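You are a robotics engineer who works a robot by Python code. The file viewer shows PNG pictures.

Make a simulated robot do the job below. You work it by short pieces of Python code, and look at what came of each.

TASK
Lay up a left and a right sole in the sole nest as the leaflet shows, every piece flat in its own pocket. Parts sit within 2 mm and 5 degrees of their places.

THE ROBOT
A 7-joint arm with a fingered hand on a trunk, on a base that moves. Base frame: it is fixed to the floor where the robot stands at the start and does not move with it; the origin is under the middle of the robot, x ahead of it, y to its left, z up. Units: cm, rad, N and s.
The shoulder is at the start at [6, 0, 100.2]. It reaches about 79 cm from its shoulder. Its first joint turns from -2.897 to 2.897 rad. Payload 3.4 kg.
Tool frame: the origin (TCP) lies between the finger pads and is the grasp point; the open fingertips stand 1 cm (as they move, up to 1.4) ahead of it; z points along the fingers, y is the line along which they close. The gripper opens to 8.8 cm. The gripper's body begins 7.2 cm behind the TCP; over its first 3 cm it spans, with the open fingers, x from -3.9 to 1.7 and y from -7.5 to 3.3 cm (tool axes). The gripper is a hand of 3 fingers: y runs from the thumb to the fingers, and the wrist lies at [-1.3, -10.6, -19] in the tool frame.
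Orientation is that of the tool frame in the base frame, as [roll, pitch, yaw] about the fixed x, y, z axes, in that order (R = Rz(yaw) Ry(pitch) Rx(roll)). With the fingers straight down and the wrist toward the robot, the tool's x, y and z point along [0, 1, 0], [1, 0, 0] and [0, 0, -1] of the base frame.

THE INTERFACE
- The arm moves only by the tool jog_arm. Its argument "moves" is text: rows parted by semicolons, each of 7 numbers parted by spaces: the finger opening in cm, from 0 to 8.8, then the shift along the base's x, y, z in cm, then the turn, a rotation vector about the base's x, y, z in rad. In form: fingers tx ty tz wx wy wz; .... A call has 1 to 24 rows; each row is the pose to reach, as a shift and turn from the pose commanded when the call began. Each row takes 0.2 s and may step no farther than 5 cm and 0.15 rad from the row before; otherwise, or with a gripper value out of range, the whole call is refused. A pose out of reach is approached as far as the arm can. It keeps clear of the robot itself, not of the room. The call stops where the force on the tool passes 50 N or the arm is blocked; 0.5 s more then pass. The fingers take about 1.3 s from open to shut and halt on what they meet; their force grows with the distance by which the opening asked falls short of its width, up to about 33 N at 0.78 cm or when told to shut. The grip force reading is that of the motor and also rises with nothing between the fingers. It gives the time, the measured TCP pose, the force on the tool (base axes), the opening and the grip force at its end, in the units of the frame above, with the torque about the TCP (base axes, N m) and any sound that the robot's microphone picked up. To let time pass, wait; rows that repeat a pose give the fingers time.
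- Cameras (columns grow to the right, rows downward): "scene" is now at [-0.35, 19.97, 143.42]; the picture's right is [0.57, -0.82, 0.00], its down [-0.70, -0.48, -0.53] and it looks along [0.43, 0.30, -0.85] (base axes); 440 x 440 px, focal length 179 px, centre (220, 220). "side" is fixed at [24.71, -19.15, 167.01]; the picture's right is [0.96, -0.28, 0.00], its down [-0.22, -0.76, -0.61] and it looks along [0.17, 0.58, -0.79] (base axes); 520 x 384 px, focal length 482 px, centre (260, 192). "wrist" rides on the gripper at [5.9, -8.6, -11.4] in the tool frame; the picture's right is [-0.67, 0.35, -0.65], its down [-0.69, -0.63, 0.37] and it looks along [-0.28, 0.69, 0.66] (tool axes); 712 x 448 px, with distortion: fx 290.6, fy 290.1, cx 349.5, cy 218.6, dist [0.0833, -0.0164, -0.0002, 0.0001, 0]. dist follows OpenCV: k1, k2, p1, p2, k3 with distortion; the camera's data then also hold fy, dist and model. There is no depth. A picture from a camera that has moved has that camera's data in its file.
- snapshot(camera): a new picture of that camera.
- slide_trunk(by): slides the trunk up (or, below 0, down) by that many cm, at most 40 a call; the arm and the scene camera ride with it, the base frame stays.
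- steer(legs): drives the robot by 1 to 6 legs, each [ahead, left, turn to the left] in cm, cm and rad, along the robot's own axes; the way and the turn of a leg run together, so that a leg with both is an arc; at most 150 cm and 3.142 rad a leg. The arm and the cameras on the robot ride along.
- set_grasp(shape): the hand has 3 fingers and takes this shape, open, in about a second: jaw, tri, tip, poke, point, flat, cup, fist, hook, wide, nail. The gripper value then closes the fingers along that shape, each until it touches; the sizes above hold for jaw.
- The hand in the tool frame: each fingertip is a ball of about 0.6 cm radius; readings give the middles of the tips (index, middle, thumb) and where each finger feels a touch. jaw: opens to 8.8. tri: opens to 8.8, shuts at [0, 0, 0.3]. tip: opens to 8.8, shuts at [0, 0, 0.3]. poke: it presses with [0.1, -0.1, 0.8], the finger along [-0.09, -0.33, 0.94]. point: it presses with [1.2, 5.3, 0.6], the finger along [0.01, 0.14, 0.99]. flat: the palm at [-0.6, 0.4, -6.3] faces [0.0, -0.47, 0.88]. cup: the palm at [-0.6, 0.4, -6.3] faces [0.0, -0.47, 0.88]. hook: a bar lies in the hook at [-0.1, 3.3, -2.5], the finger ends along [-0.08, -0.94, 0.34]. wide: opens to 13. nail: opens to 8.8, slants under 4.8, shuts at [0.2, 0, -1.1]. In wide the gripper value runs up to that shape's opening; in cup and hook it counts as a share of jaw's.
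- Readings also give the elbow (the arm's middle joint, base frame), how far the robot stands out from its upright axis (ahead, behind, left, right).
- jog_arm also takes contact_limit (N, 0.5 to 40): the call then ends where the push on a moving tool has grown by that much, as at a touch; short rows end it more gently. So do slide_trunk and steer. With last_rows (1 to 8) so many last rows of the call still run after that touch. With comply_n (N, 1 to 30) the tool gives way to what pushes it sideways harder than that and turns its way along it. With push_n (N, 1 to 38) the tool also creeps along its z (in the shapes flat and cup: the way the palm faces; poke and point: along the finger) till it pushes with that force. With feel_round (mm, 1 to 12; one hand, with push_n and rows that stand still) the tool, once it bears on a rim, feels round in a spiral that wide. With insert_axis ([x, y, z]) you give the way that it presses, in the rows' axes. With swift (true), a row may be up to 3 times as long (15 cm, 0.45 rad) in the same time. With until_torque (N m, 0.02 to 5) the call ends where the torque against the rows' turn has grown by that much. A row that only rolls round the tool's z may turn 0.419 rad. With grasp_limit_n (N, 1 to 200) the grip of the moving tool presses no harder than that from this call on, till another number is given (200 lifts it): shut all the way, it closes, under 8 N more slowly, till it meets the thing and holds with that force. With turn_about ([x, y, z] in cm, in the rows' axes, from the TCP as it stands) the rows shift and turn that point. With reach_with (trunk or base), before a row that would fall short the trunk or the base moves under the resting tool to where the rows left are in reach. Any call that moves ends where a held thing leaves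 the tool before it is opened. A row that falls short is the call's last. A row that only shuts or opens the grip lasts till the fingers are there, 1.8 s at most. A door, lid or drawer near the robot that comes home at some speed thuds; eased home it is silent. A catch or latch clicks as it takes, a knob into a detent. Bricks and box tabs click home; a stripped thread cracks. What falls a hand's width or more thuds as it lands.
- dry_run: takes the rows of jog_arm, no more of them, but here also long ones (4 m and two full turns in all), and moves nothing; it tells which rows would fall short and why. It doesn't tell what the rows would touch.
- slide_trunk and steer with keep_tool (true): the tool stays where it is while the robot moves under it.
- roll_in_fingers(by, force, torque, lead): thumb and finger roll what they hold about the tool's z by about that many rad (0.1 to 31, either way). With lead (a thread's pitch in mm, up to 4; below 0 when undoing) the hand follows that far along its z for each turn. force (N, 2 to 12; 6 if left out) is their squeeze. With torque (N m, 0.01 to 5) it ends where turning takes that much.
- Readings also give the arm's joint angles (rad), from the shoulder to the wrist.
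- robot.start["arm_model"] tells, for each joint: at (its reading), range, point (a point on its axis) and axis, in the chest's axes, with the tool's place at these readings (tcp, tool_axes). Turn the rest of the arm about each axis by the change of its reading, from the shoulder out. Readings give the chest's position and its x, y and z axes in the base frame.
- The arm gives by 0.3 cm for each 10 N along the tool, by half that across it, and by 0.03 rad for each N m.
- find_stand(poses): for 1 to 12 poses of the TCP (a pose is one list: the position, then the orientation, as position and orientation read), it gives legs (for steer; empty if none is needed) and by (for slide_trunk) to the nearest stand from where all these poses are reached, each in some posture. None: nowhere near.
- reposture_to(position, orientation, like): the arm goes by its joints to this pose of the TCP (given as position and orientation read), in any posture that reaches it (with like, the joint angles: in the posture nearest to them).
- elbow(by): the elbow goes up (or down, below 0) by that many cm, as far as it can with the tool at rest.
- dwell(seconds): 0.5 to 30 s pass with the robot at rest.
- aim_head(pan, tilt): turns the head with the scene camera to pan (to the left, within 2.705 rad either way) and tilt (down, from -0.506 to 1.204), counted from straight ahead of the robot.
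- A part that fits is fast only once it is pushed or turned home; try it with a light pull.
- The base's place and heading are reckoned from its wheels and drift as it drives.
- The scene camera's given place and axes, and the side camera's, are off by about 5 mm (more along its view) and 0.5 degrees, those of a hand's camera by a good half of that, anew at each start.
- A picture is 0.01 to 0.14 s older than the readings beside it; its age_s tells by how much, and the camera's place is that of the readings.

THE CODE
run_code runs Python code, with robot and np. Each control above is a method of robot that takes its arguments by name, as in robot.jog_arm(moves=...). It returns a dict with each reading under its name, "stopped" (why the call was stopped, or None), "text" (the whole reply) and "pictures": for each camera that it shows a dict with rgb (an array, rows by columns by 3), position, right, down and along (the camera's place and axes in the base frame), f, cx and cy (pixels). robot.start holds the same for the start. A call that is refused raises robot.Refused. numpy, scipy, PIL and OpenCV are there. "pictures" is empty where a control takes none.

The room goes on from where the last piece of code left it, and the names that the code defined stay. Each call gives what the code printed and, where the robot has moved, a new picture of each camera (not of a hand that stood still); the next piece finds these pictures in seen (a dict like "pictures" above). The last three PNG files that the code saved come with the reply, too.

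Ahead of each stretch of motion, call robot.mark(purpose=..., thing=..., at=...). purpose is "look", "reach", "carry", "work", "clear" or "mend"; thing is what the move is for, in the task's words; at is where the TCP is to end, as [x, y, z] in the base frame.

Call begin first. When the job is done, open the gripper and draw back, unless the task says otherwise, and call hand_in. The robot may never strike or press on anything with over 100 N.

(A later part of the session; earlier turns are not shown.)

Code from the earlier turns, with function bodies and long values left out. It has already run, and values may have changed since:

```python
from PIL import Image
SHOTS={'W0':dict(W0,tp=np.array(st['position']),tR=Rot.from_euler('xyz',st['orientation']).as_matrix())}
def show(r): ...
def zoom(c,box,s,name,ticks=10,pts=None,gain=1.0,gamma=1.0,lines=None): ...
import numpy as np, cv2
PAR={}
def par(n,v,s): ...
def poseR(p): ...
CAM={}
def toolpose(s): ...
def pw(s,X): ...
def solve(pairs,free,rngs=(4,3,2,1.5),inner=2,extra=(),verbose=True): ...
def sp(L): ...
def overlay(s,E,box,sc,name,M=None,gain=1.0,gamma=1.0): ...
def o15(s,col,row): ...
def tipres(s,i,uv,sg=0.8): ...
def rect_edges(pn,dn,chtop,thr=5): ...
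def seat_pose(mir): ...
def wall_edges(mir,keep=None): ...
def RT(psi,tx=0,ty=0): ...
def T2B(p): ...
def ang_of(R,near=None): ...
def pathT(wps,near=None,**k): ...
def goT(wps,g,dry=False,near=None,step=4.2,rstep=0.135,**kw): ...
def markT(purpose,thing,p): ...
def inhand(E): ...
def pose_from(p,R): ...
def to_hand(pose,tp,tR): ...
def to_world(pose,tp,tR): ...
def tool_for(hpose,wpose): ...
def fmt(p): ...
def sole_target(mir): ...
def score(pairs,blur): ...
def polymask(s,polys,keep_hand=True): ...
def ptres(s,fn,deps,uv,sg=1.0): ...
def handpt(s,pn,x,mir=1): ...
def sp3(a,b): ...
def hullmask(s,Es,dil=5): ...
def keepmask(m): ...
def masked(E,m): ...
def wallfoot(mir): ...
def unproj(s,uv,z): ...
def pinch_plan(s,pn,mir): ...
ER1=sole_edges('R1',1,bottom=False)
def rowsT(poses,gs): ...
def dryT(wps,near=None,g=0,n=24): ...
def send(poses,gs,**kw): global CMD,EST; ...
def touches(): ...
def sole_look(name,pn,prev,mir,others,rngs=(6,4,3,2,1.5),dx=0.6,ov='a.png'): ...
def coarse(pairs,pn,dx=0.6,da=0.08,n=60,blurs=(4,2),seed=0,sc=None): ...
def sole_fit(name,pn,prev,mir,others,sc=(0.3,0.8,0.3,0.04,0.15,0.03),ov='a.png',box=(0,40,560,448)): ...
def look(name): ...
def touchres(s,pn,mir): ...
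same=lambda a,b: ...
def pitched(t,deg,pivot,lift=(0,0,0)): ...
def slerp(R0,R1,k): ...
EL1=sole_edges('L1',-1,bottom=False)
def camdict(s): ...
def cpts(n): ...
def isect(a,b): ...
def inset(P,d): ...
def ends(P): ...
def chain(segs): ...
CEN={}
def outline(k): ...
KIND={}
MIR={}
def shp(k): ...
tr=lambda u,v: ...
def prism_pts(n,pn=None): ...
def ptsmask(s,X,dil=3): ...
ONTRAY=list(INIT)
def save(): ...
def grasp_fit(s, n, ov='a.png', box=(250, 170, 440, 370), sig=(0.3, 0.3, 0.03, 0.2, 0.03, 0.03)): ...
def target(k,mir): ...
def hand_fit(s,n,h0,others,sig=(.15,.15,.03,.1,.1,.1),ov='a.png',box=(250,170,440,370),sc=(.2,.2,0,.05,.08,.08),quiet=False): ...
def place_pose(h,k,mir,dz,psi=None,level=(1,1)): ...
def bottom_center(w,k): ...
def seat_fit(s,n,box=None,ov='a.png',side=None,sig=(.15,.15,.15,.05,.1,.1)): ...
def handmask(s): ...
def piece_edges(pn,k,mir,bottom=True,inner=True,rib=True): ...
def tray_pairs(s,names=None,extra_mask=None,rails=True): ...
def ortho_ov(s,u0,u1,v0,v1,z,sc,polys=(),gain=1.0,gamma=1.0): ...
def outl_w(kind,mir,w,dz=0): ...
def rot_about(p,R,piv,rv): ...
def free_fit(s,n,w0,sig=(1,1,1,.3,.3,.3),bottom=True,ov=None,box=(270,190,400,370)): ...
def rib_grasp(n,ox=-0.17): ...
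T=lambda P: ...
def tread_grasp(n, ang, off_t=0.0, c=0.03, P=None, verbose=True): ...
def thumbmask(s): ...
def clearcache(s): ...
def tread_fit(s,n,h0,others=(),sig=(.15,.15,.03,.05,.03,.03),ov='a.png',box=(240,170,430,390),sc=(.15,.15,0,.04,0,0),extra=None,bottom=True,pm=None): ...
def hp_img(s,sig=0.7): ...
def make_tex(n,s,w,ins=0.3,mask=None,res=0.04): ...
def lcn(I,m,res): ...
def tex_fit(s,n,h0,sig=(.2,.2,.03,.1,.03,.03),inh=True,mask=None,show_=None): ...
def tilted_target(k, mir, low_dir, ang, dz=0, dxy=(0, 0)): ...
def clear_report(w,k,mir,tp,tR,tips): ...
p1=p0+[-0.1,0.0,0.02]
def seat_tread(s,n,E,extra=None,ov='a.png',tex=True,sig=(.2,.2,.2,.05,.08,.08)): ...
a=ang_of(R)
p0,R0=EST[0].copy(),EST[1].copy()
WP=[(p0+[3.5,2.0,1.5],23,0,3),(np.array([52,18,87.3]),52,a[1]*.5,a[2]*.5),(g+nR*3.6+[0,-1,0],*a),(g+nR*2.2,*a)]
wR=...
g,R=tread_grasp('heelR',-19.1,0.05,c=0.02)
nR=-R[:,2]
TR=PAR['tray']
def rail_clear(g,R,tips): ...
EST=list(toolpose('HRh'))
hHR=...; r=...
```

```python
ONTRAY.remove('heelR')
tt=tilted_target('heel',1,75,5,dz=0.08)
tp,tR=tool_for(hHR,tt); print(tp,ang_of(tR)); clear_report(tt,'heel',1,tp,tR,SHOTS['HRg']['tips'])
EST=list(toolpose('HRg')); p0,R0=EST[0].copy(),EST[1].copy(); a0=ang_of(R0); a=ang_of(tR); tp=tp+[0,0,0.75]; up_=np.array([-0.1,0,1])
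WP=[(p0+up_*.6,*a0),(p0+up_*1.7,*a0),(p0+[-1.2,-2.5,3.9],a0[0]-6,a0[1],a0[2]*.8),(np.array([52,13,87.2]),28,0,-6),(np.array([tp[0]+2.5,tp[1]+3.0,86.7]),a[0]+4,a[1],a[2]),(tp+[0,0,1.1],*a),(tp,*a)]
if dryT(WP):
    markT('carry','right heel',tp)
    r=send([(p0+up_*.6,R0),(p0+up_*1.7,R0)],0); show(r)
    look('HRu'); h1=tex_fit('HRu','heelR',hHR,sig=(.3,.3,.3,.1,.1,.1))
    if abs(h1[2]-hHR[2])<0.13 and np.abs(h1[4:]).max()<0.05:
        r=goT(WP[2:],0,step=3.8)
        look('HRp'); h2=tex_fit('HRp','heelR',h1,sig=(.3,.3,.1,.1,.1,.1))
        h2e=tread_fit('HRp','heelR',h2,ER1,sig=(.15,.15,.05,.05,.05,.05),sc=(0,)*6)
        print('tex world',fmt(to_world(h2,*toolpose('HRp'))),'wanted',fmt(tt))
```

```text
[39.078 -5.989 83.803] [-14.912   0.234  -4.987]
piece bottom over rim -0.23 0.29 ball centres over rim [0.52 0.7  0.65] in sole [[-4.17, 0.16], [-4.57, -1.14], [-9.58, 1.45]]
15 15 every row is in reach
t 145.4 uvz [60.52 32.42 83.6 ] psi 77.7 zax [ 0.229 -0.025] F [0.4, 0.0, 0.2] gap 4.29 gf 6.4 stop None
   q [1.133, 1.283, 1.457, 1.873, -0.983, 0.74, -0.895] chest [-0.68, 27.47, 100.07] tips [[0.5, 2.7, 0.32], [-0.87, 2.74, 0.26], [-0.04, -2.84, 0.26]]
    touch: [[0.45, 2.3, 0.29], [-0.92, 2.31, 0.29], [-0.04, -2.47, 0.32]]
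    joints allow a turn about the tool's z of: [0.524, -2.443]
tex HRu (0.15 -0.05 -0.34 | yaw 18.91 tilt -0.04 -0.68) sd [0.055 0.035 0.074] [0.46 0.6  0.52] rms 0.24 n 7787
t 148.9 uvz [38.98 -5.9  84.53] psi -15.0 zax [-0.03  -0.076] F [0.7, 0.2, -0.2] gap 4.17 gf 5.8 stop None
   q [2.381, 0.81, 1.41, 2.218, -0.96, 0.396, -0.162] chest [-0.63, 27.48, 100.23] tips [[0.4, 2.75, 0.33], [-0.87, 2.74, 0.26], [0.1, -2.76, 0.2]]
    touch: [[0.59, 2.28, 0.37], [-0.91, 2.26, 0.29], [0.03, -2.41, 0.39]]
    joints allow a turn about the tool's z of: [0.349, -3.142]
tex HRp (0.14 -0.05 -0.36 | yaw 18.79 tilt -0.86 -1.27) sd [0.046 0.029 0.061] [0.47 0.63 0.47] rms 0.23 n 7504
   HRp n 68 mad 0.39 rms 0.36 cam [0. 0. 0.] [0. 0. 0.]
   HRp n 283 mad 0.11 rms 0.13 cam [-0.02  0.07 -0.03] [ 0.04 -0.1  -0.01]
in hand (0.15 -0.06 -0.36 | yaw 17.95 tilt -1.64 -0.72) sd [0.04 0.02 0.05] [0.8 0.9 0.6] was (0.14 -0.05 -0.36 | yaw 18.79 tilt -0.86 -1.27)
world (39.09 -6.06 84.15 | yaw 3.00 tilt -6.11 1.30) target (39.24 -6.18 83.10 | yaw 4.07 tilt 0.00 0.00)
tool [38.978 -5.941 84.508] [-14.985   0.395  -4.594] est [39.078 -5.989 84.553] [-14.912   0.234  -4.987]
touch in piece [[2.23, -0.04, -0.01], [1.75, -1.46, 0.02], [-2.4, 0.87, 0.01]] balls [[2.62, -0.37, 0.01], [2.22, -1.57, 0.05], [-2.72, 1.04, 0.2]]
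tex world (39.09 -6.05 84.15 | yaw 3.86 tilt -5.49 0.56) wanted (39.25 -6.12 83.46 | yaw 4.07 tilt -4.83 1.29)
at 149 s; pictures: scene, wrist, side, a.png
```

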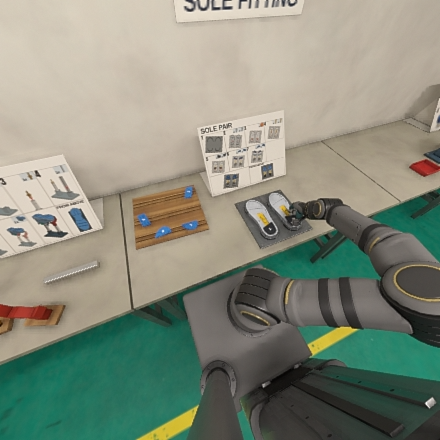

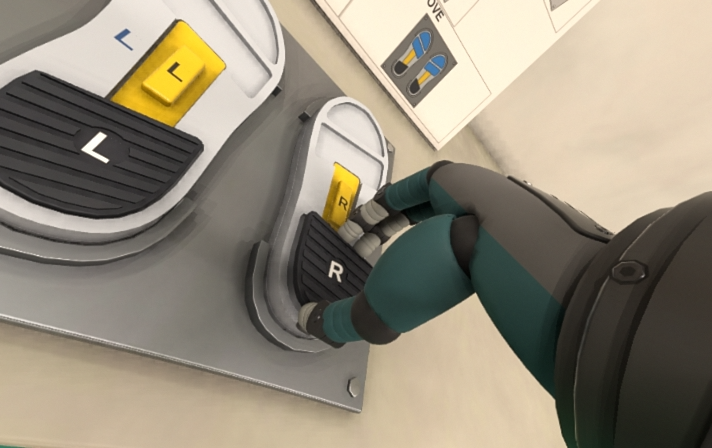

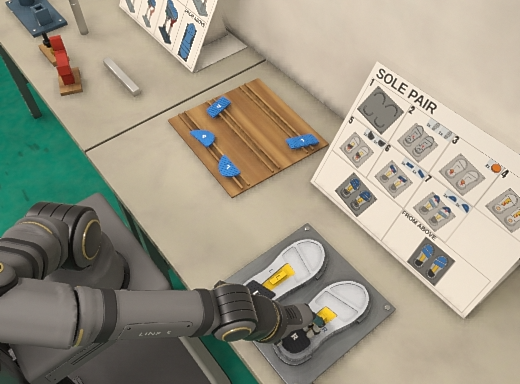

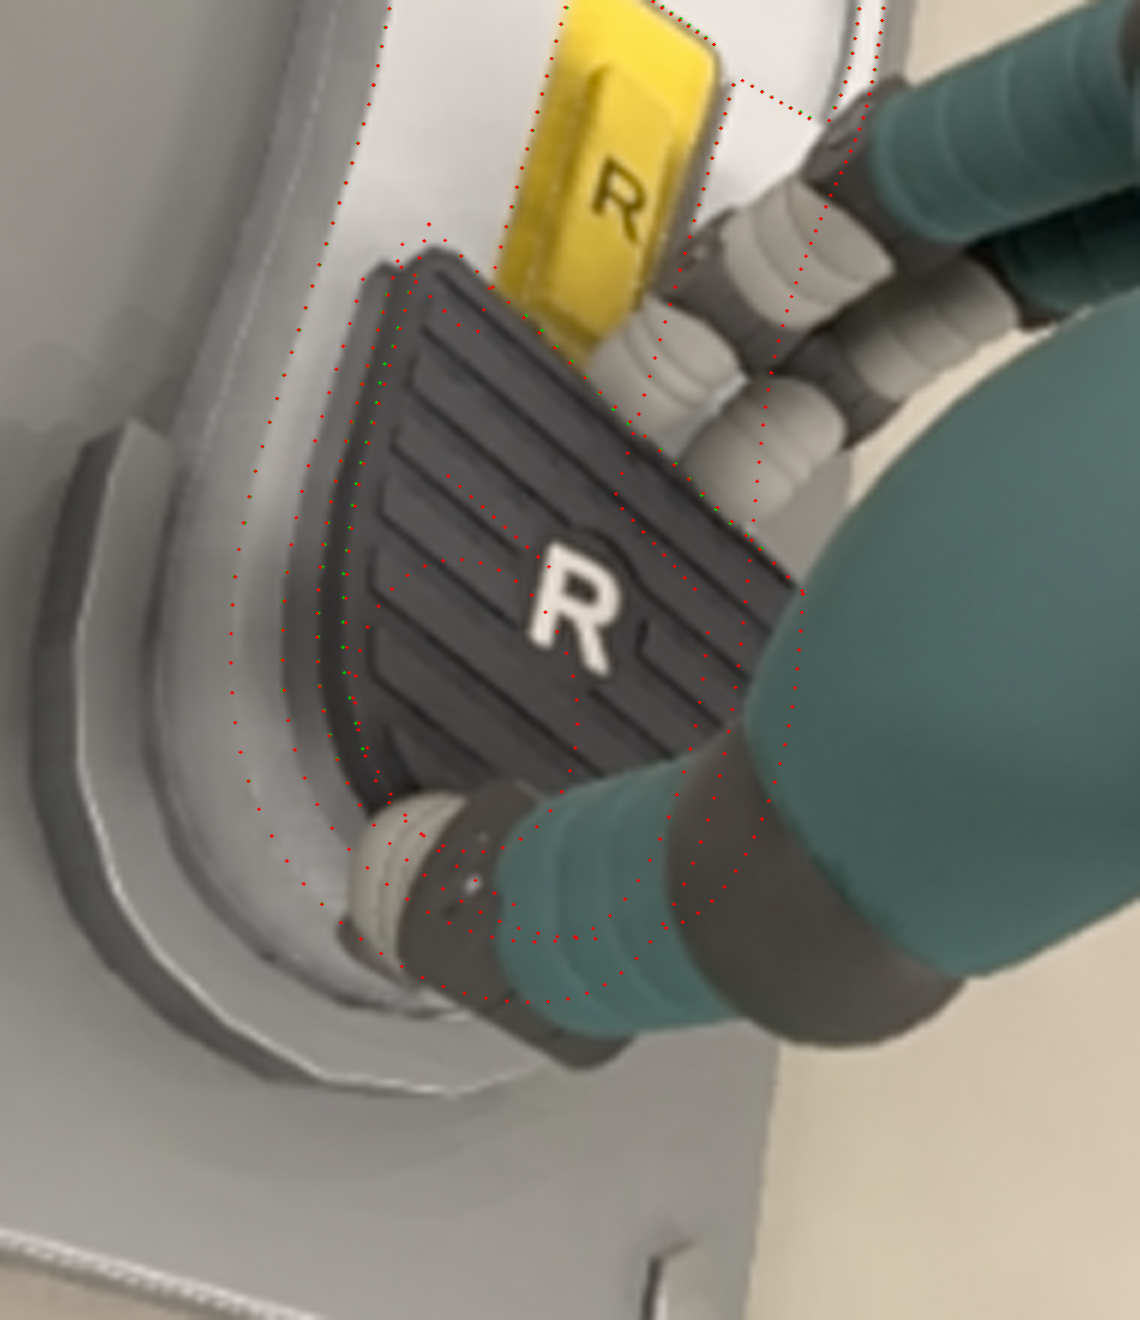

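```python
EST=list(toolpose('HRp')); p0,R0=EST[0].copy(),EST[1].copy()
d=np.array([0.12,-0.06,-0.69])
poses=[(p0+[d[0],d[1],-0.2],R0),(p0+[d[0],d[1],-0.48],R0),(p0+d+[0,0,-0.02],R0)]
markT('carry','right heel',poses[-1][0])
r=send(poses,0,contact_limit=3); show(r)
look('HRq'); h3=tex_fit('HRq','heelR',h2,sig=(.3,.3,.1,.1,.1,.1))
h3e=tread_fit('HRq','heelR',h3,ER1,sig=(.15,.15,.05,.05,.05,.05),sc=(0,)*6,box=(250,190,410,370))
w=to_world(h3,*toolpose('HRq')); print('tex world',fmt(w),'wanted',fmt(tt)); clear_report(w,'heel',1,*toolpose('HRq'),SHOTS['HRq']['tips'])
```

```text
t 150.6 uvz [39.13 -6.01 83.87] psi -15.0 zax [-0.03  -0.076] F [0.9, 1.3, 0.7] gap 3.71 gf 5.7 stop stopped in row 3: the force on the tool changed by as much as was asked; the commanded pose now lies on the row's line, as far along as the tool got
   q [2.361, 0.829, 1.388, 2.215, -1.011, 0.391, -0.127] chest [-0.62, 27.49, 100.27] tips [[0.58, 2.37, 0.28], [-0.91, 2.53, 0.3], [0.07, -2.5, 0.25]]
    touch: [[0.5, 1.95, 0.35], [-0.85, 1.96, 0.4], [-0.14, -2.52, 0.88]]
    joints allow a turn about the tool's z of: [0.349, -3.142]
    stopped in row 3: the force on the tool changed by as much as was asked; the commanded pose now lies on the row's line, as far along as the tool got
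tex HRq (0.13 0.01 -0.41 | yaw 26.78 tilt -0.05 -13.71) sd [0.038 0.023 0.051] [0.49 0.83 0.62] rms 1.05 n 7166
   HRq n 47 mad 0.29 rms 0.61 cam [0. 0. 0.] [0. 0. 0.]
   HRq n 281 mad 0.12 rms 0.13 cam [ 0.07 -0.04  0.07] [ 0.04 -0.11 -0.02]
in hand (0.07 -0.04 -0.44 | yaw 22.69 tilt -0.85 -9.57) sd [0.04 0.02 0.05] [0.9 1.2 1.6] was (0.13 0.01 -0.41 | yaw 26.78 tilt -0.05 -13.71)
world (39.25 -6.18 83.49 | yaw 8.08 tilt -7.60 -7.42) target (39.24 -6.18 83.10 | yaw 4.07 tilt 0.00 0.00)
tool [39.212 -6.094 83.923] [-14.996   0.456  -4.609] est [39.131 -6.013 83.87 ] [-14.988   0.548  -4.641]
touch in piece [[1.94, -0.22, -0.22], [1.42, -1.47, -0.29], [-2.46, 0.92, -0.0]] balls [[2.36, -0.32, -0.22], [1.93, -1.75, -0.28], [-2.26, 1.06, 0.62]]
tex world (39.32 -6.15 83.51 | yaw 12.34 tilt -7.85 -11.64) wanted (39.25 -6.12 83.46 | yaw 4.07 tilt -4.83 1.29)
piece bottom over rim -0.51 0.81 ball centres over rim [0.67 0.77 0.78] in sole [[-4.33, 0.23], [-4.66, -1.23], [-9.09, 1.34]]
at 151 s; pictures: scene, wrist, side, a.png
```

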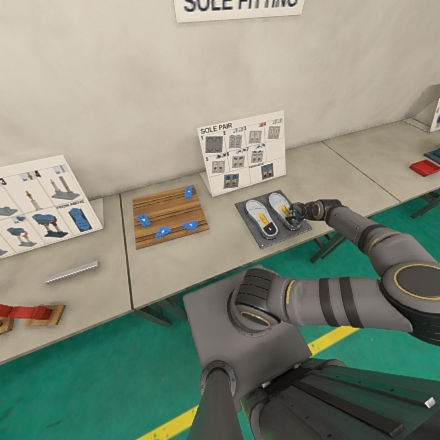

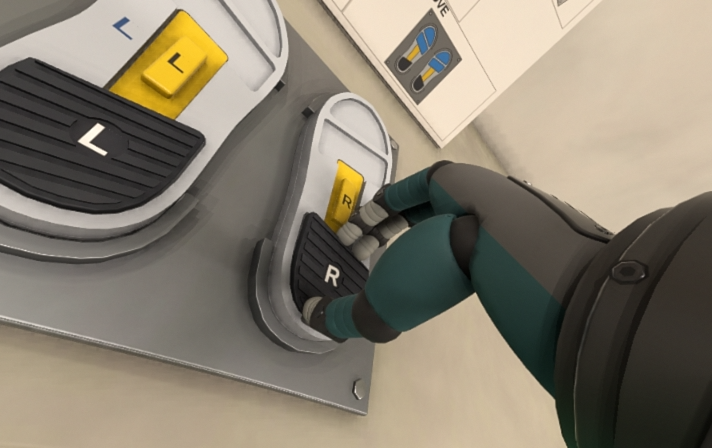

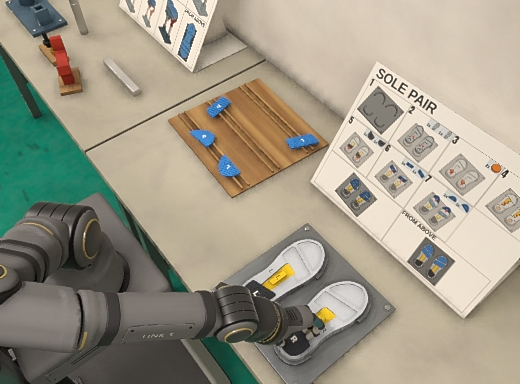

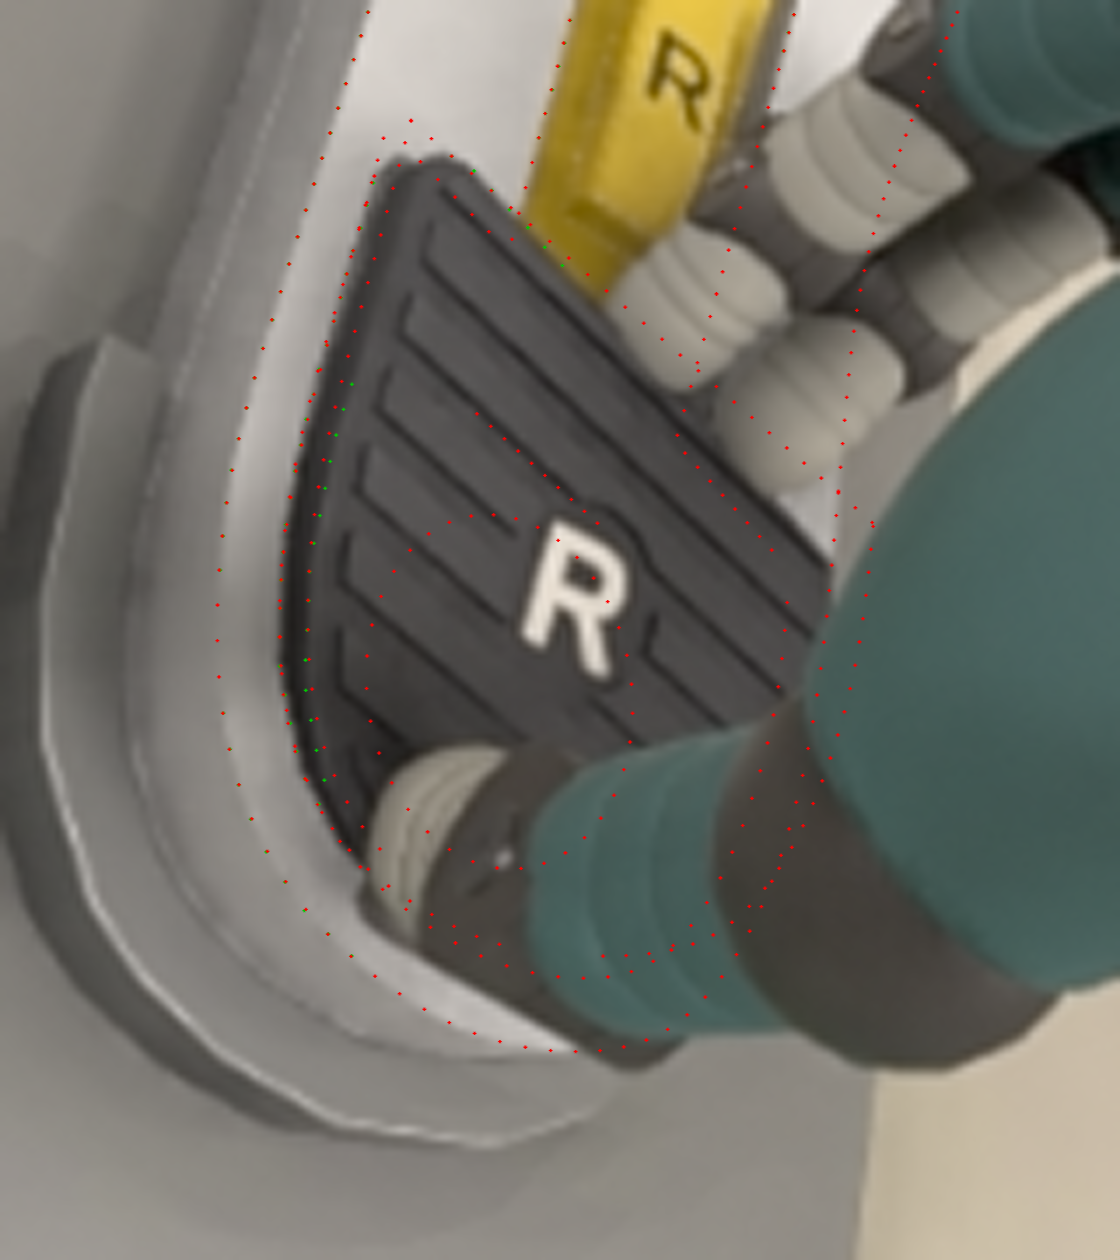

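```python
res=[]
import io,contextlib
for dz,pit,dx in [(-0.25,-5,-0.15),(-0.35,-7,-0.2),(-0.2,-3,-0.2),(-0.4,-4,-0.1),(-0.3,-8,-0.3)]:
    h0=h2.copy(); h0[2]+=dz; h0[5]=np.radians(pit); h0[0]+=dx
    h=tex_fit('HRq','heelR',h0,sig=(.4,.4,.3,.1,.15,.15)); res.append(h); print('   world',fmt(to_world(h,*toolpose('HRq'))))
```

```text
tex HRq (0.03 -0.15 -0.71 | yaw 19.53 tilt 5.13 -6.92) sd [0.055 0.036 0.077] [0.46 0.67 0.65] rms 0.28 n 6958
   world (39.18 -6.30 83.22 | yaw 4.79 tilt -1.15 -6.37)
tex HRq (0.05 -0.16 -0.74 | yaw 19.49 tilt 5.09 -7.15) sd [0.056 0.036 0.078] [0.46 0.67 0.66] rms 0.27 n 6886
   world (39.20 -6.32 83.20 | yaw 4.76 tilt -1.24 -6.59)
tex HRq (0.02 -0.14 -0.70 | yaw 19.53 tilt 5.14 -6.81) sd [0.056 0.036 0.077] [0.46 0.67 0.65] rms 0.27 n 6882
   world (39.18 -6.29 83.24 | yaw 4.79 tilt -1.11 -6.27)
tex HRq (0.05 -0.16 -0.74 | yaw 19.56 tilt 5.17 -7.13) sd [0.055 0.036 0.076] [0.45 0.67 0.65] rms 0.28 n 7090
   world (39.20 -6.32 83.19 | yaw 4.83 tilt -1.16 -6.59)
tex HRq (0.04 -0.15 -0.72 | yaw 19.51 tilt 5.13 -7.00) sd [0.056 0.036 0.077] [0.46 0.68 0.65] rms 0.27 n 6697
   world (39.19 -6.31 83.21 | yaw 4.78 tilt -1.17 -6.45)
at 151 s; pictures: none, as the robot has not moved
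```

```python
EST=list(toolpose('HRq')); p0,R0=EST[0].copy(),EST[1].copy()
p1=p0+[0.0,0.04,0.0]
markT('clear','right heel',p1+[0,0,2.2])
r=send([(p1,R0),(p1,R0),(p1+[0,0,0.8],R0),(p1+[0,0,2.2],R0)],[4.8,4.8,5.1,5.6]); show(r)
look('HRv'); CAM['HRv']['mask']=handmask('HRv')|thumbmask('HRv')
w=seat_tread('HRv','heelR',ER1)
```

```text
t 152.8 uvz [39.11 -5.94 86.11] psi -15.0 zax [-0.03  -0.076] F [0.1, -0.5, 0.9] gap 5.4 gf 0.0 stop None
   q [2.417, 0.829, 1.484, 2.208, -0.956, 0.459, -0.157] chest [-0.62, 27.48, 100.27] tips [[0.51, 3.35, 0.37], [-0.95, 3.4, 0.4], [-0.1, -3.39, 0.22]]
    joints allow a turn about the tool's z of: [0.524, -3.142]
   HRv n 306 mad 0.11 rms 0.12 cam [ 0.1  -0.04  0.06] [ 0.08 -0.19 -0.06]
tex HRv (39.20 -6.24 83.05 | yaw 5.22 tilt 1.16 0.48) sd [0.03  0.04  0.064] [0.39 0.61 0.47] rms 0.24 n 9377
  tex off target (-0.04 -0.06 -0.05 | yaw 1.16 tilt 1.16 0.48)
   HRv n 60 mad 0.15 rms 0.15 cam [ 0.1  -0.04  0.06] [ 0.08 -0.19 -0.06]
  edges off target (0.01 -0.07 -0.11 | yaw 0.39 tilt -0.10 0.12) [0.04 0.04 0.07] [0.4 0.4 0.4]
at 153 s; pictures: scene, wrist, side, a.png
```

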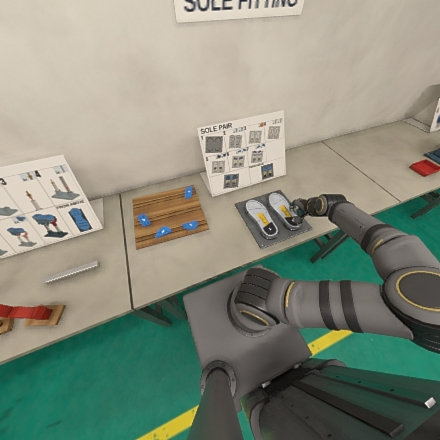

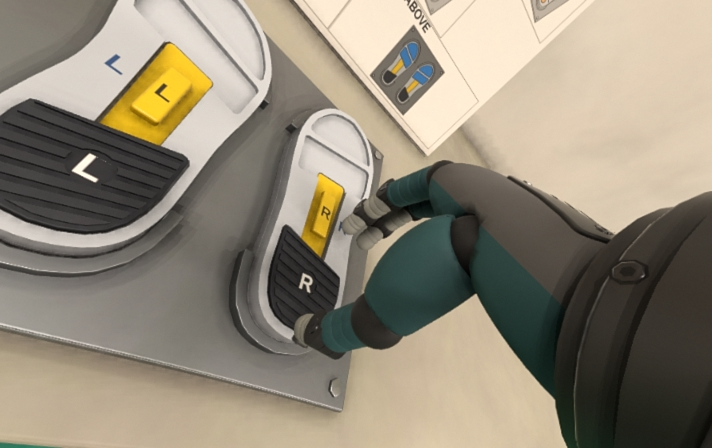

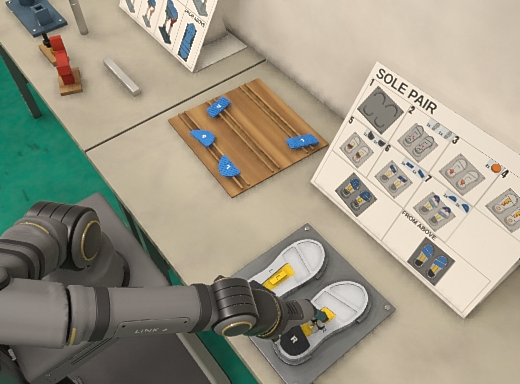

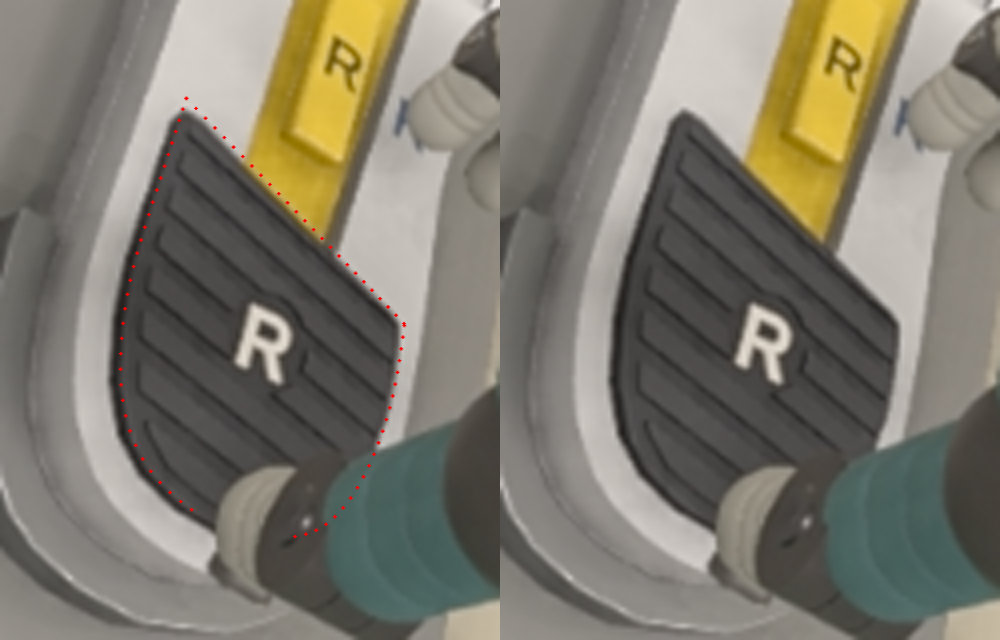

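```python
save()
def plan(n,ang,off,low,th,c=-0.05,gap=None):
    g,R=tread_grasp(n,ang,off,c=c); h=to_hand(PAR[n],g,R); k=KIND[n]; m=MIR[n]
    O=outl_w(k,m,h); wy=(O[:,0].max()-O[:,0].min())/2
    o=np.vstack([a for a,b in outline(k)])
    def ed(x,sg):
        X=O[:,1]-x; s=np.where(X[:-1]*X[1:]<=0)[0]; ys=O[s,0]; return ys.max() if sg>0 else ys.min()
    tips=np.array([[.5,ed(.5,1)+.43,.3],[-.9,ed(-.9,1)+.43,.3],[0,ed(0,-1)-.43,.25]])
    tt=tilted_target(k,m,low,th,0); tp,tR=tool_for(h,tt); B=tips@tR.T+tp; dz=82.91+0.58-B[:,2].min()
    tt=tilted_target(k,m,low,th,dz); tp,tR=tool_for(h,tt); print(n,'grasp',g.round(2),ang_of(R).round(1),'place',tp.round(2),ang_of(tR).round(1),'dz',round(dz,2)); clear_report(tt,k,m,tp,tR,tips)
    O=outl_w(k,m,tt,-0.5); idx=np.cumsum([0]+[len(a) for a,b in outline(k)])[:-1]; print('  corners over rim',(O[idx,2]-82.91).round(2),(o[idx]+CEN[k]).round(1).tolist())
    wr_=tp+tR@np.array([-1.3,-10.6,-19]); print('  wrist dist',np.linalg.norm(wr_-[15.9,25.8,100.2]).round(1))
    return g,R,tp,tR,tt
PL=plan('foreL',-86,-0.6,180-3-6,10)
PR=plan('foreR',95,0.05,180+4+6,10)
PR=plan('foreR',95,-0.1,180+4+0,11)
```

```text
index 3.4 middle 3.59 thumb -3.38 width 6.88 slopes [-10.9  -6.   -2.6]
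foreL grasp [72.23 29.34 82.04] [-14.7   0.   -0. ] place [49.54  5.11 83.89] [ 83.    0.3 -10. ] dz 0.19
piece bottom over rim -0.13 0.52 ball centres over rim [0.58 0.82 0.76] in sole [[3.44, -4.14], [4.83, -4.24], [3.39, 3.49]]
  corners over rim [-0.13 -0.05  0.52  0.42] [[0.9, 3.0], [2.1, -3.4], [5.4, -3.8], [4.1, 3.1]]
  wrist dist 43.4
index 3.45 middle 3.36 thumb -3.38 width 6.78 slopes [ 3.1  3.6 12.6]
foreR grasp [63.49 52.29 82.04] [ 9.3 -0.   0. ] place [48.96 -6.23 83.86] [ 99.1  -0.2 -10. ] dz 0.27
piece bottom over rim -0.05 0.6 ball centres over rim [0.58 0.82 0.69] in sole [[2.19, 3.45], [3.58, 3.49], [3.35, -4.14]]
  corners over rim [-0.05  0.03  0.6   0.49] [[0.9, 3.0], [2.1, -3.4], [5.4, -3.8], [4.1, 3.1]]
  wrist dist 54.0
index 3.44 middle 3.35 thumb -3.41 width 6.8 slopes [ 3.2  3.6 11.4]
foreR grasp [63.5  52.14 82.04] [ 9.3 -0.   0. ] place [49.08 -6.21 83.94] [ 99.1   1.  -11. ] dz 0.23
piece bottom over rim -0.1 0.76 ball centres over rim [0.58 0.85 0.85] in sole [[2.33, 3.47], [3.71, 3.51], [3.47, -4.12]]
  corners over rim [-0.1   0.12  0.76  0.51] [[0.9, 3.0], [2.1, -3.4], [5.4, -3.8], [4.1, 3.1]]
  wrist dist 53.6
at 153 s; pictures: none, as the robot has not moved
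```

```python
g,R=tread_grasp('foreL',-86,-0.6,c=-0.05); a=ang_of(R)
EST=list(toolpose('HRv')); p0,R0=EST[0].copy(),EST[1].copy()
WP=[(p0+[3.0,3.0,1.3],-15,0,-3),(np.array([56,19,87.3]),*a),(g+[-2.5,-0.8,3.6],*a),(g+[0,0,2.0],*a)]
if dryT(WP):
    markT('reach','left forefoot piece',g)
    r=goT(WP,lambda i,n:min(8.0,5.6+0.3*i))
    look('FLh'); CAM['FLh']['mask']=handmask('FLh')|thumbmask('FLh'); solve(tray_pairs('FLh'),['cam_FLh'],rngs=(5,3,2,1.5)); print(toolpose('FLh')[0],ang_of(toolpose('FLh')[1]))
    wF=free_fit('FLh','foreL',PAR['foreL'],sig=(.3,.3,.001,.1,.0001,.0001),bottom=True,ov='a.png',box=(250,210,400,380)); print(fmt(PAR['foreL']))
```

```text
index 3.4 middle 3.59 thumb -3.38 width 6.88 slopes [-10.9  -6.   -2.6]
14 14 every row is in reach
t 156.1 uvz [72.   29.47 83.85] psi -14.5 zax [-0.005 -0.005] F [-0.2, -0.2, -0.2] gap 7.88 gf 0.0 stop None
   q [0.461, 0.841, 0.798, 1.527, -1.37, 0.696, 1.241] chest [-0.56, 27.46, 100.27] tips [[0.53, 4.63, 0.26], [-1.0, 4.66, 0.41], [0.05, -4.63, 0.17]]
    joints allow a turn about the tool's z of: [1.222, -1.745]
   FLh n 150 mad 0.15 rms 0.26 cam [-0.01 -0.01  0.02] [-0.07 -0.01 -0.03]
[72.026 29.48  83.862] [-14.614   0.196  -0.435]
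   FLh n 93 mad 0.17 rms 0.18 cam [-0.01 -0.01  0.02] [-0.07 -0.01 -0.03]
FLh (72.33 29.93 81.84 | yaw -100.69 tilt 0.00 0.00) sd [0. 0. 0.] [0.1 0.  0. ]
(72.33 29.93 81.84 | yaw -100.72 tilt 0.00 0.00)
at 156 s; pictures: scene, wrist, side, a.png
```

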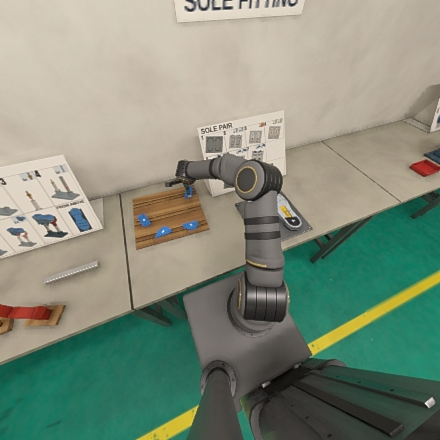

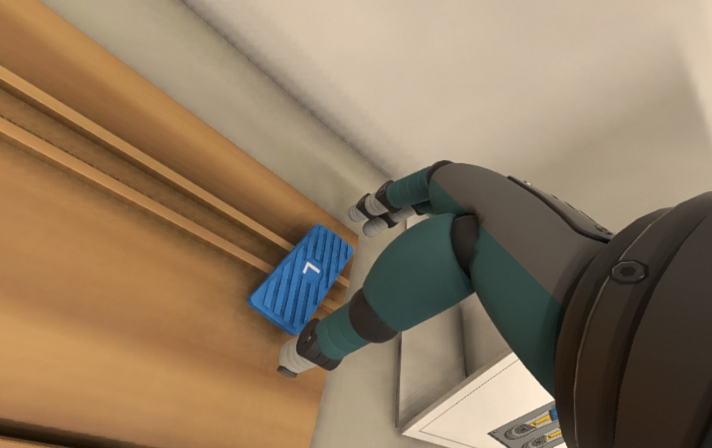

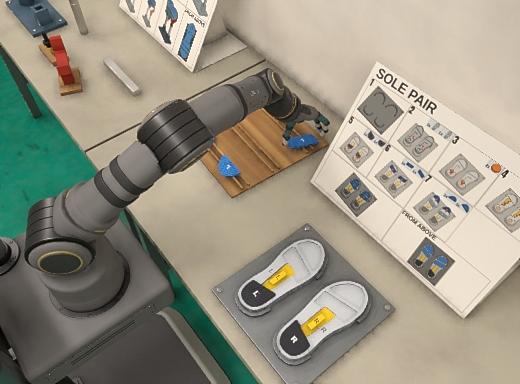

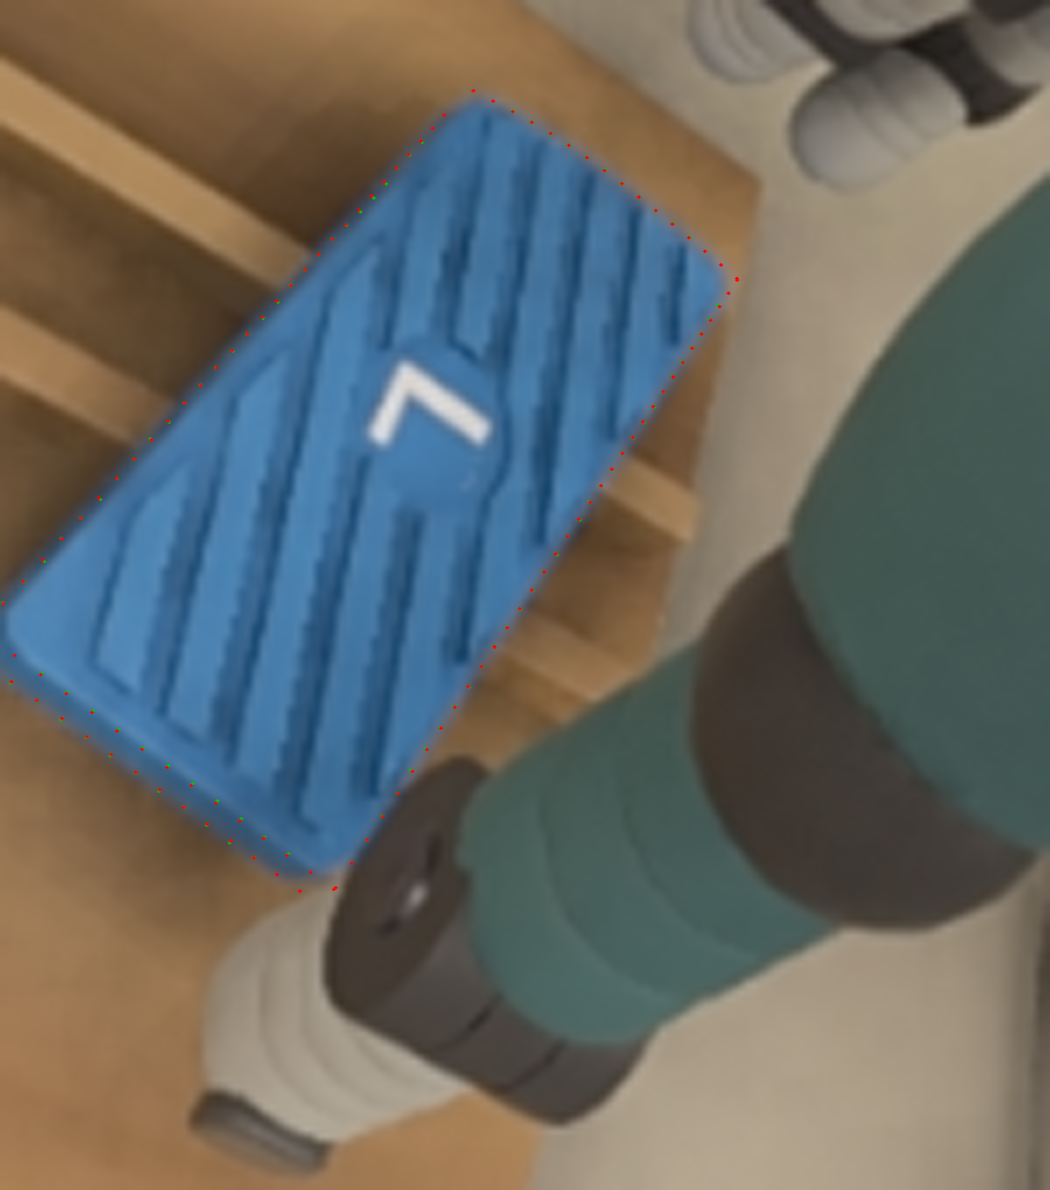

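```python
PAR['foreL'][:]=wF; make_tex('foreL','FLh',wF)
g,R=tread_grasp('foreL',-86,-0.55,c=-0.08)
EST=list(toolpose('FLh'))
markT('reach','left forefoot piece',g)
r=send([(g+[0,0,1.0],R),(g+[0,0,.3],R),(g,R),(g,R),(g,R),(g,R)],[7.9]*3+[0]*3,grasp_limit_n=6); show(r)
def after_grasp(s,n,dx=-0.1,box=(240,190,410,370)):
    look(s); CAM[s]['mask']=handmask(s)|thumbmask(s)
    solve(tray_pairs(s,[k for k in ONTRAY if k!=n],extra_mask=ptsmask(s,prism_pts(n),8)),['cam_'+s],rngs=(4,3,2,1.5))
    h0=to_hand(PAR[n],*toolpose(s)); print('if unmoved',fmt(h0)); h0[0]+=dx
    h=tex_fit(s,n,h0,sig=(.3,.3,.05,.1,.05,.05)); he=tread_fit(s,n,h,sig=(.15,.15,.04,.05,.04,.04),sc=(0,)*6,box=box); return h,he
hF,hFe=after_grasp('FLg','foreL')
```

```text
index 3.39 middle 3.58 thumb -3.39 width 6.87 slopes [-11.4  -6.1  -2.6]
t 158.3 uvz [72.36 29.26 82.07] psi -14.6 zax [0.001 0.003] F [0.6, 0.5, -0.5] gap 6.58 gf 5.8 stop None
   q [0.447, 0.873, 0.761, 1.524, -1.41, 0.658, 1.279] chest [-0.55, 27.46, 100.27] tips [[0.56, 3.74, 0.33], [-1.04, 3.99, 0.38], [0.06, -3.86, 0.31]]
    mean force: [-0.21, 0.2, -0.27]
    touch: [[0.49, 3.36, 0.26], [-1.05, 3.62, 0.41], [-0.02, -3.4, 0.29]]
    joints allow a turn about the tool's z of: [1.222, -1.745]
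   FLg n 47 mad 0.08 rms 0.27 cam [-0.11  0.01 -0.01] [-0.05 -0.02  0.08]
if unmoved (-0.12 0.67 -0.27 | yaw -86.17 tilt -0.09 -0.01)
tex FLg (0.04 0.65 -0.28 | yaw -86.53 tilt -0.03 -0.16) sd [0.032 0.019 0.042] [0.31 0.42 0.46] rms 0.33 n 9953
   FLg n 80 mad 0.22 rms 0.23 cam [-0.11  0.01 -0.01] [-0.05 -0.02  0.08]
in hand (0.00 0.67 -0.25 | yaw -86.51 tilt 0.67 -0.15) sd [0.02 0.01 0.03] [0.1 0.7 0.2] was (0.04 0.65 -0.28 | yaw -86.53 tilt -0.03 -0.16)
world (72.45 29.91 81.86 | yaw -101.03 tilt 0.70 -0.32) target (49.09 5.10 83.09 | yaw -3.04 tilt 0.00 0.00)
tool [72.278 29.256 82.111] [-14.517   0.007   0.094] est [72.24  29.386 82.011] [-14.686   0.     -0.   ]
touch in piece [[0.39, 3.34, -0.01], [1.94, 3.5, -0.15], [0.48, -3.44, -0.02]] balls [[0.34, 3.72, -0.08], [1.95, 3.87, -0.12], [0.38, -3.89, -0.04]]
at 158 s; pictures: scene, wrist, side, a.png
```

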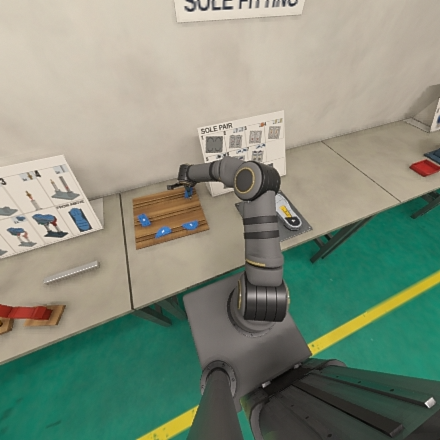

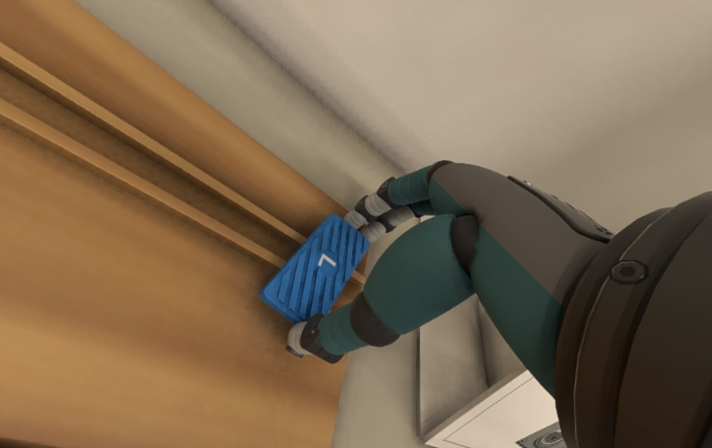

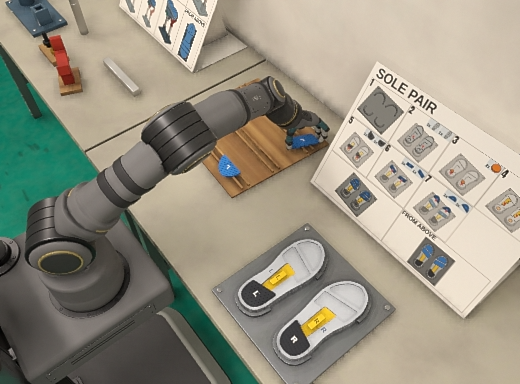

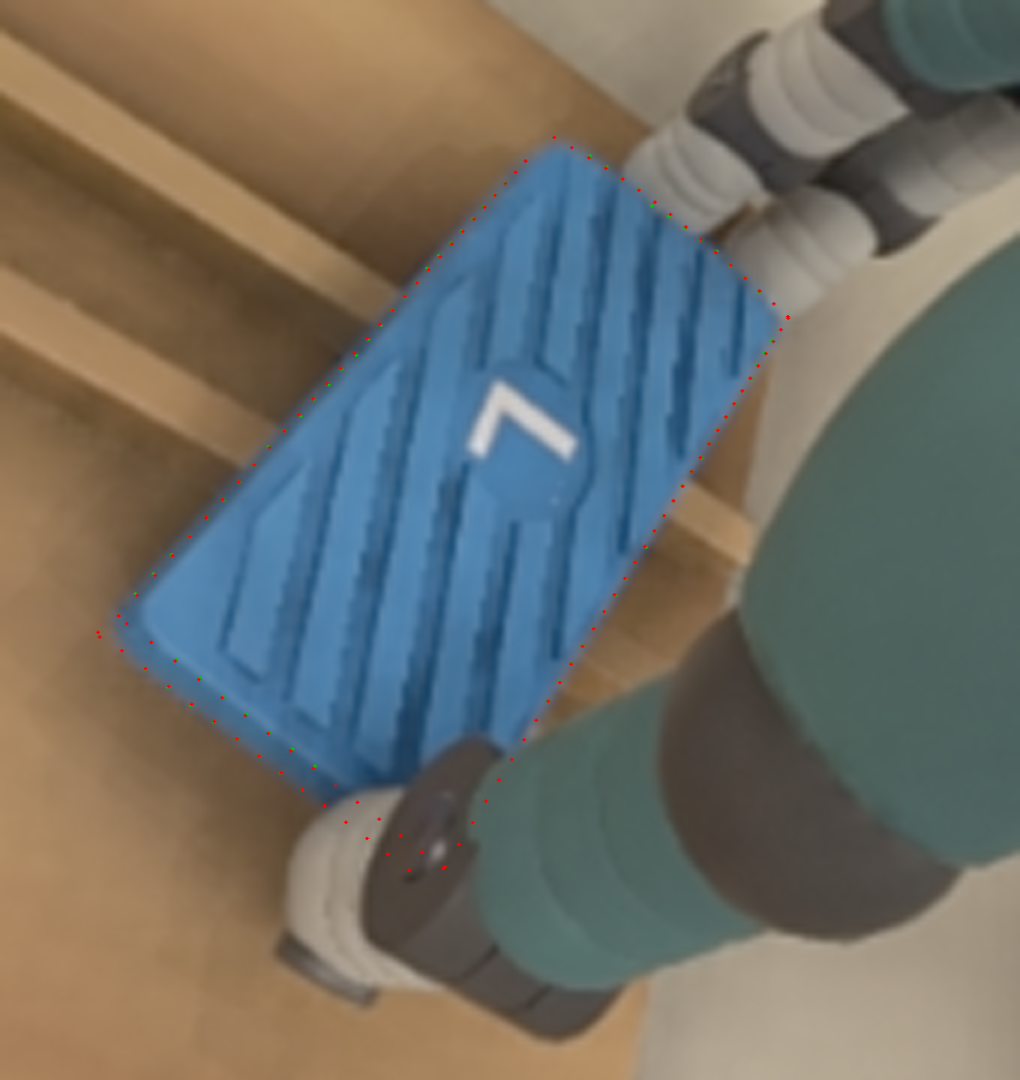

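```python
ONTRAY.remove('foreL'); hF=(hF+hFe)/2
tt=tilted_target('fore',-1,171,10,dz=0.14,dxy=(0.01,0))
tp,tR=tool_for(hF,tt); print(tp,ang_of(tR)); clear_report(tt,'fore',-1,tp,tR,SHOTS['FLg']['tips'])
EST=list(toolpose('FLg')); p0,R0=EST[0].copy(),EST[1].copy(); a0=ang_of(R0); a=ang_of(tR); tp=tp+[0,0,0.65]; up_=np.array([0,0,1.])
WP=[(p0+up_*.6,*a0),(p0+up_*1.7,*a0),(p0+[-2.5,-0.8,3.9],a0[0]+8,0,0),(np.array([59,20,87.2]),35,0,-3),(np.array([tp[0]+2.0,tp[1]+2.5,86.9]),a[0]-6,a[1],a[2]),(tp+[0,0,1.1],*a),(tp,*a)]
def carry(n,tag,h,WP,E,tol=0.1,box=(240,170,430,390),extra=None):
    p0,R0=EST[0].copy(),EST[1].copy()
    r=send([(WP[0][0],R0),(WP[1][0],R0)],0); show(r)
    look(tag+'u'); h1=tex_fit(tag+'u',n,h,sig=(.3,.3,.1,.1,.1,.1))
    if abs(h1[2]-h[2])>tol or np.abs(h1[4:]-h[4:]).max()>0.04: print('SLID'); return h1,None
    r=goT(WP[2:],0,step=3.8); s=tag+'p'
    look(s); h2=tex_fit(s,n,h1,sig=(.3,.3,.05,.1,.1,.1))
    h2e=tread_fit(s,n,h2,E,sig=(.15,.15,.04,.05,.05,.05),sc=(0,)*6,box=box,extra=extra(s) if extra else None)
    print('tex world',fmt(to_world(h2,*toolpose(s))),'wanted',fmt(tt)); return h2,h2e
PLACED=['shankL','shankR','heelL','heelR']
def placed_mask(s,names=None):
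    m=np.zeros((448,712),bool)
    for n in (PLACED if names is None else names):
        if KIND[n]=='shank': continue
        par(n+'_t',target(KIND[n],MIR[n]),[.1]*6); m|=ptsmask(s,prism_pts(n,n+'_t'),3)
    return m
if dryT(WP):
    markT('carry','left forefoot piece',tp)
    h2,h2e=carry('foreL','FL',hF,WP,EL1,extra=placed_mask)
```

```text
[49.589  5.034 83.923] [ 83.467   0.585 -10.308]
piece bottom over rim -0.18 0.47 ball centres over rim [0.55 0.79 0.74] in sole [[3.41, -4.06], [5.0, -4.21], [3.42, 3.56]]
15 15 every row is in reach
t 159.3 uvz [72.27 29.29 83.83] psi -14.6 zax [0.001 0.003] F [-0.3, 0.0, -0.3] gap 6.44 gf 6.2 stop None
   q [0.461, 0.845, 0.787, 1.517, -1.361, 0.682, 1.23] chest [-0.56, 27.46, 100.27] tips [[0.56, 3.74, 0.33], [-1.04, 3.99, 0.38], [0.04, -3.75, 0.25]]
    touch: [[0.48, 3.39, 0.31], [-0.99, 3.56, 0.39], [0.03, -3.4, 0.23]]
    joints allow a turn about the tool's z of: [1.222, -1.571]
tex FLu (0.07 0.64 -0.29 | yaw -86.61 tilt -0.09 0.18) sd [0.047 0.027 0.063] [0.34 0.49 0.52] rms 0.31 n 10094
t 162.8 uvz [49.57  5.04 84.73] psi 83.8 zax [ 0.173 -0.023] F [-0.6, 0.3, 0.3] gap 6.54 gf 6.4 stop None
   q [1.723, 1.494, 1.607, 1.663, -0.853, 1.417, -1.606] chest [-0.6, 27.51, 100.34] tips [[0.46, 3.69, 0.26], [-0.91, 3.98, 0.47], [0.06, -3.9, 0.28]]
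    touch: [[0.37, 3.33, 0.34], [-1.03, 3.62, 0.34], [0.06, -3.4, 0.29]]
    joints allow a turn about the tool's z of: [1.92, -1.92]
tex FLp (-0.03 0.62 -0.28 | yaw -87.00 tilt -0.73 0.92) sd [0.031 0.018 0.041] [0.3  0.39 0.44] rms 0.41 n 10159
   FLp n 78 mad 0.29 rms 0.25 cam [0. 0. 0.] [0. 0. 0.]
   FLp n 179 mad 0.12 rms 0.16 cam [ 0.03  0.1  -0.07] [ 0.02  0.05 -0.21]
in hand (-0.06 0.65 -0.26 | yaw -86.63 tilt 0.65 0.34) sd [0.02 0.01 0.03] [0.2 0.8 0.3] was (-0.03 0.62 -0.28 | yaw -87.00 tilt -0.73 0.92)
world (49.03 5.05 84.35 | yaw -3.11 tilt -1.62 -9.23) target (49.09 5.10 83.09 | yaw -3.04 tilt 0.00 0.00)
tool [49.631  5.035 84.725] [ 83.549   0.234 -10.002] est [49.589  5.034 84.573] [ 83.467   0.585 -10.308]
touch in piece [[0.48, 3.36, -0.05], [1.89, 3.57, -0.04], [0.39, -3.37, -0.04]] balls [[0.41, 3.73, 0.03], [1.8, 3.94, -0.16], [0.36, -3.87, -0.03]]
tex world (49.07 5.07 84.34 | yaw -3.53 tilt -2.36 -10.53) wanted (48.99 5.12 83.54 | yaw -3.04 tilt -1.56 -9.88)
at 163 s; pictures: scene, wrist, side, a.png
```

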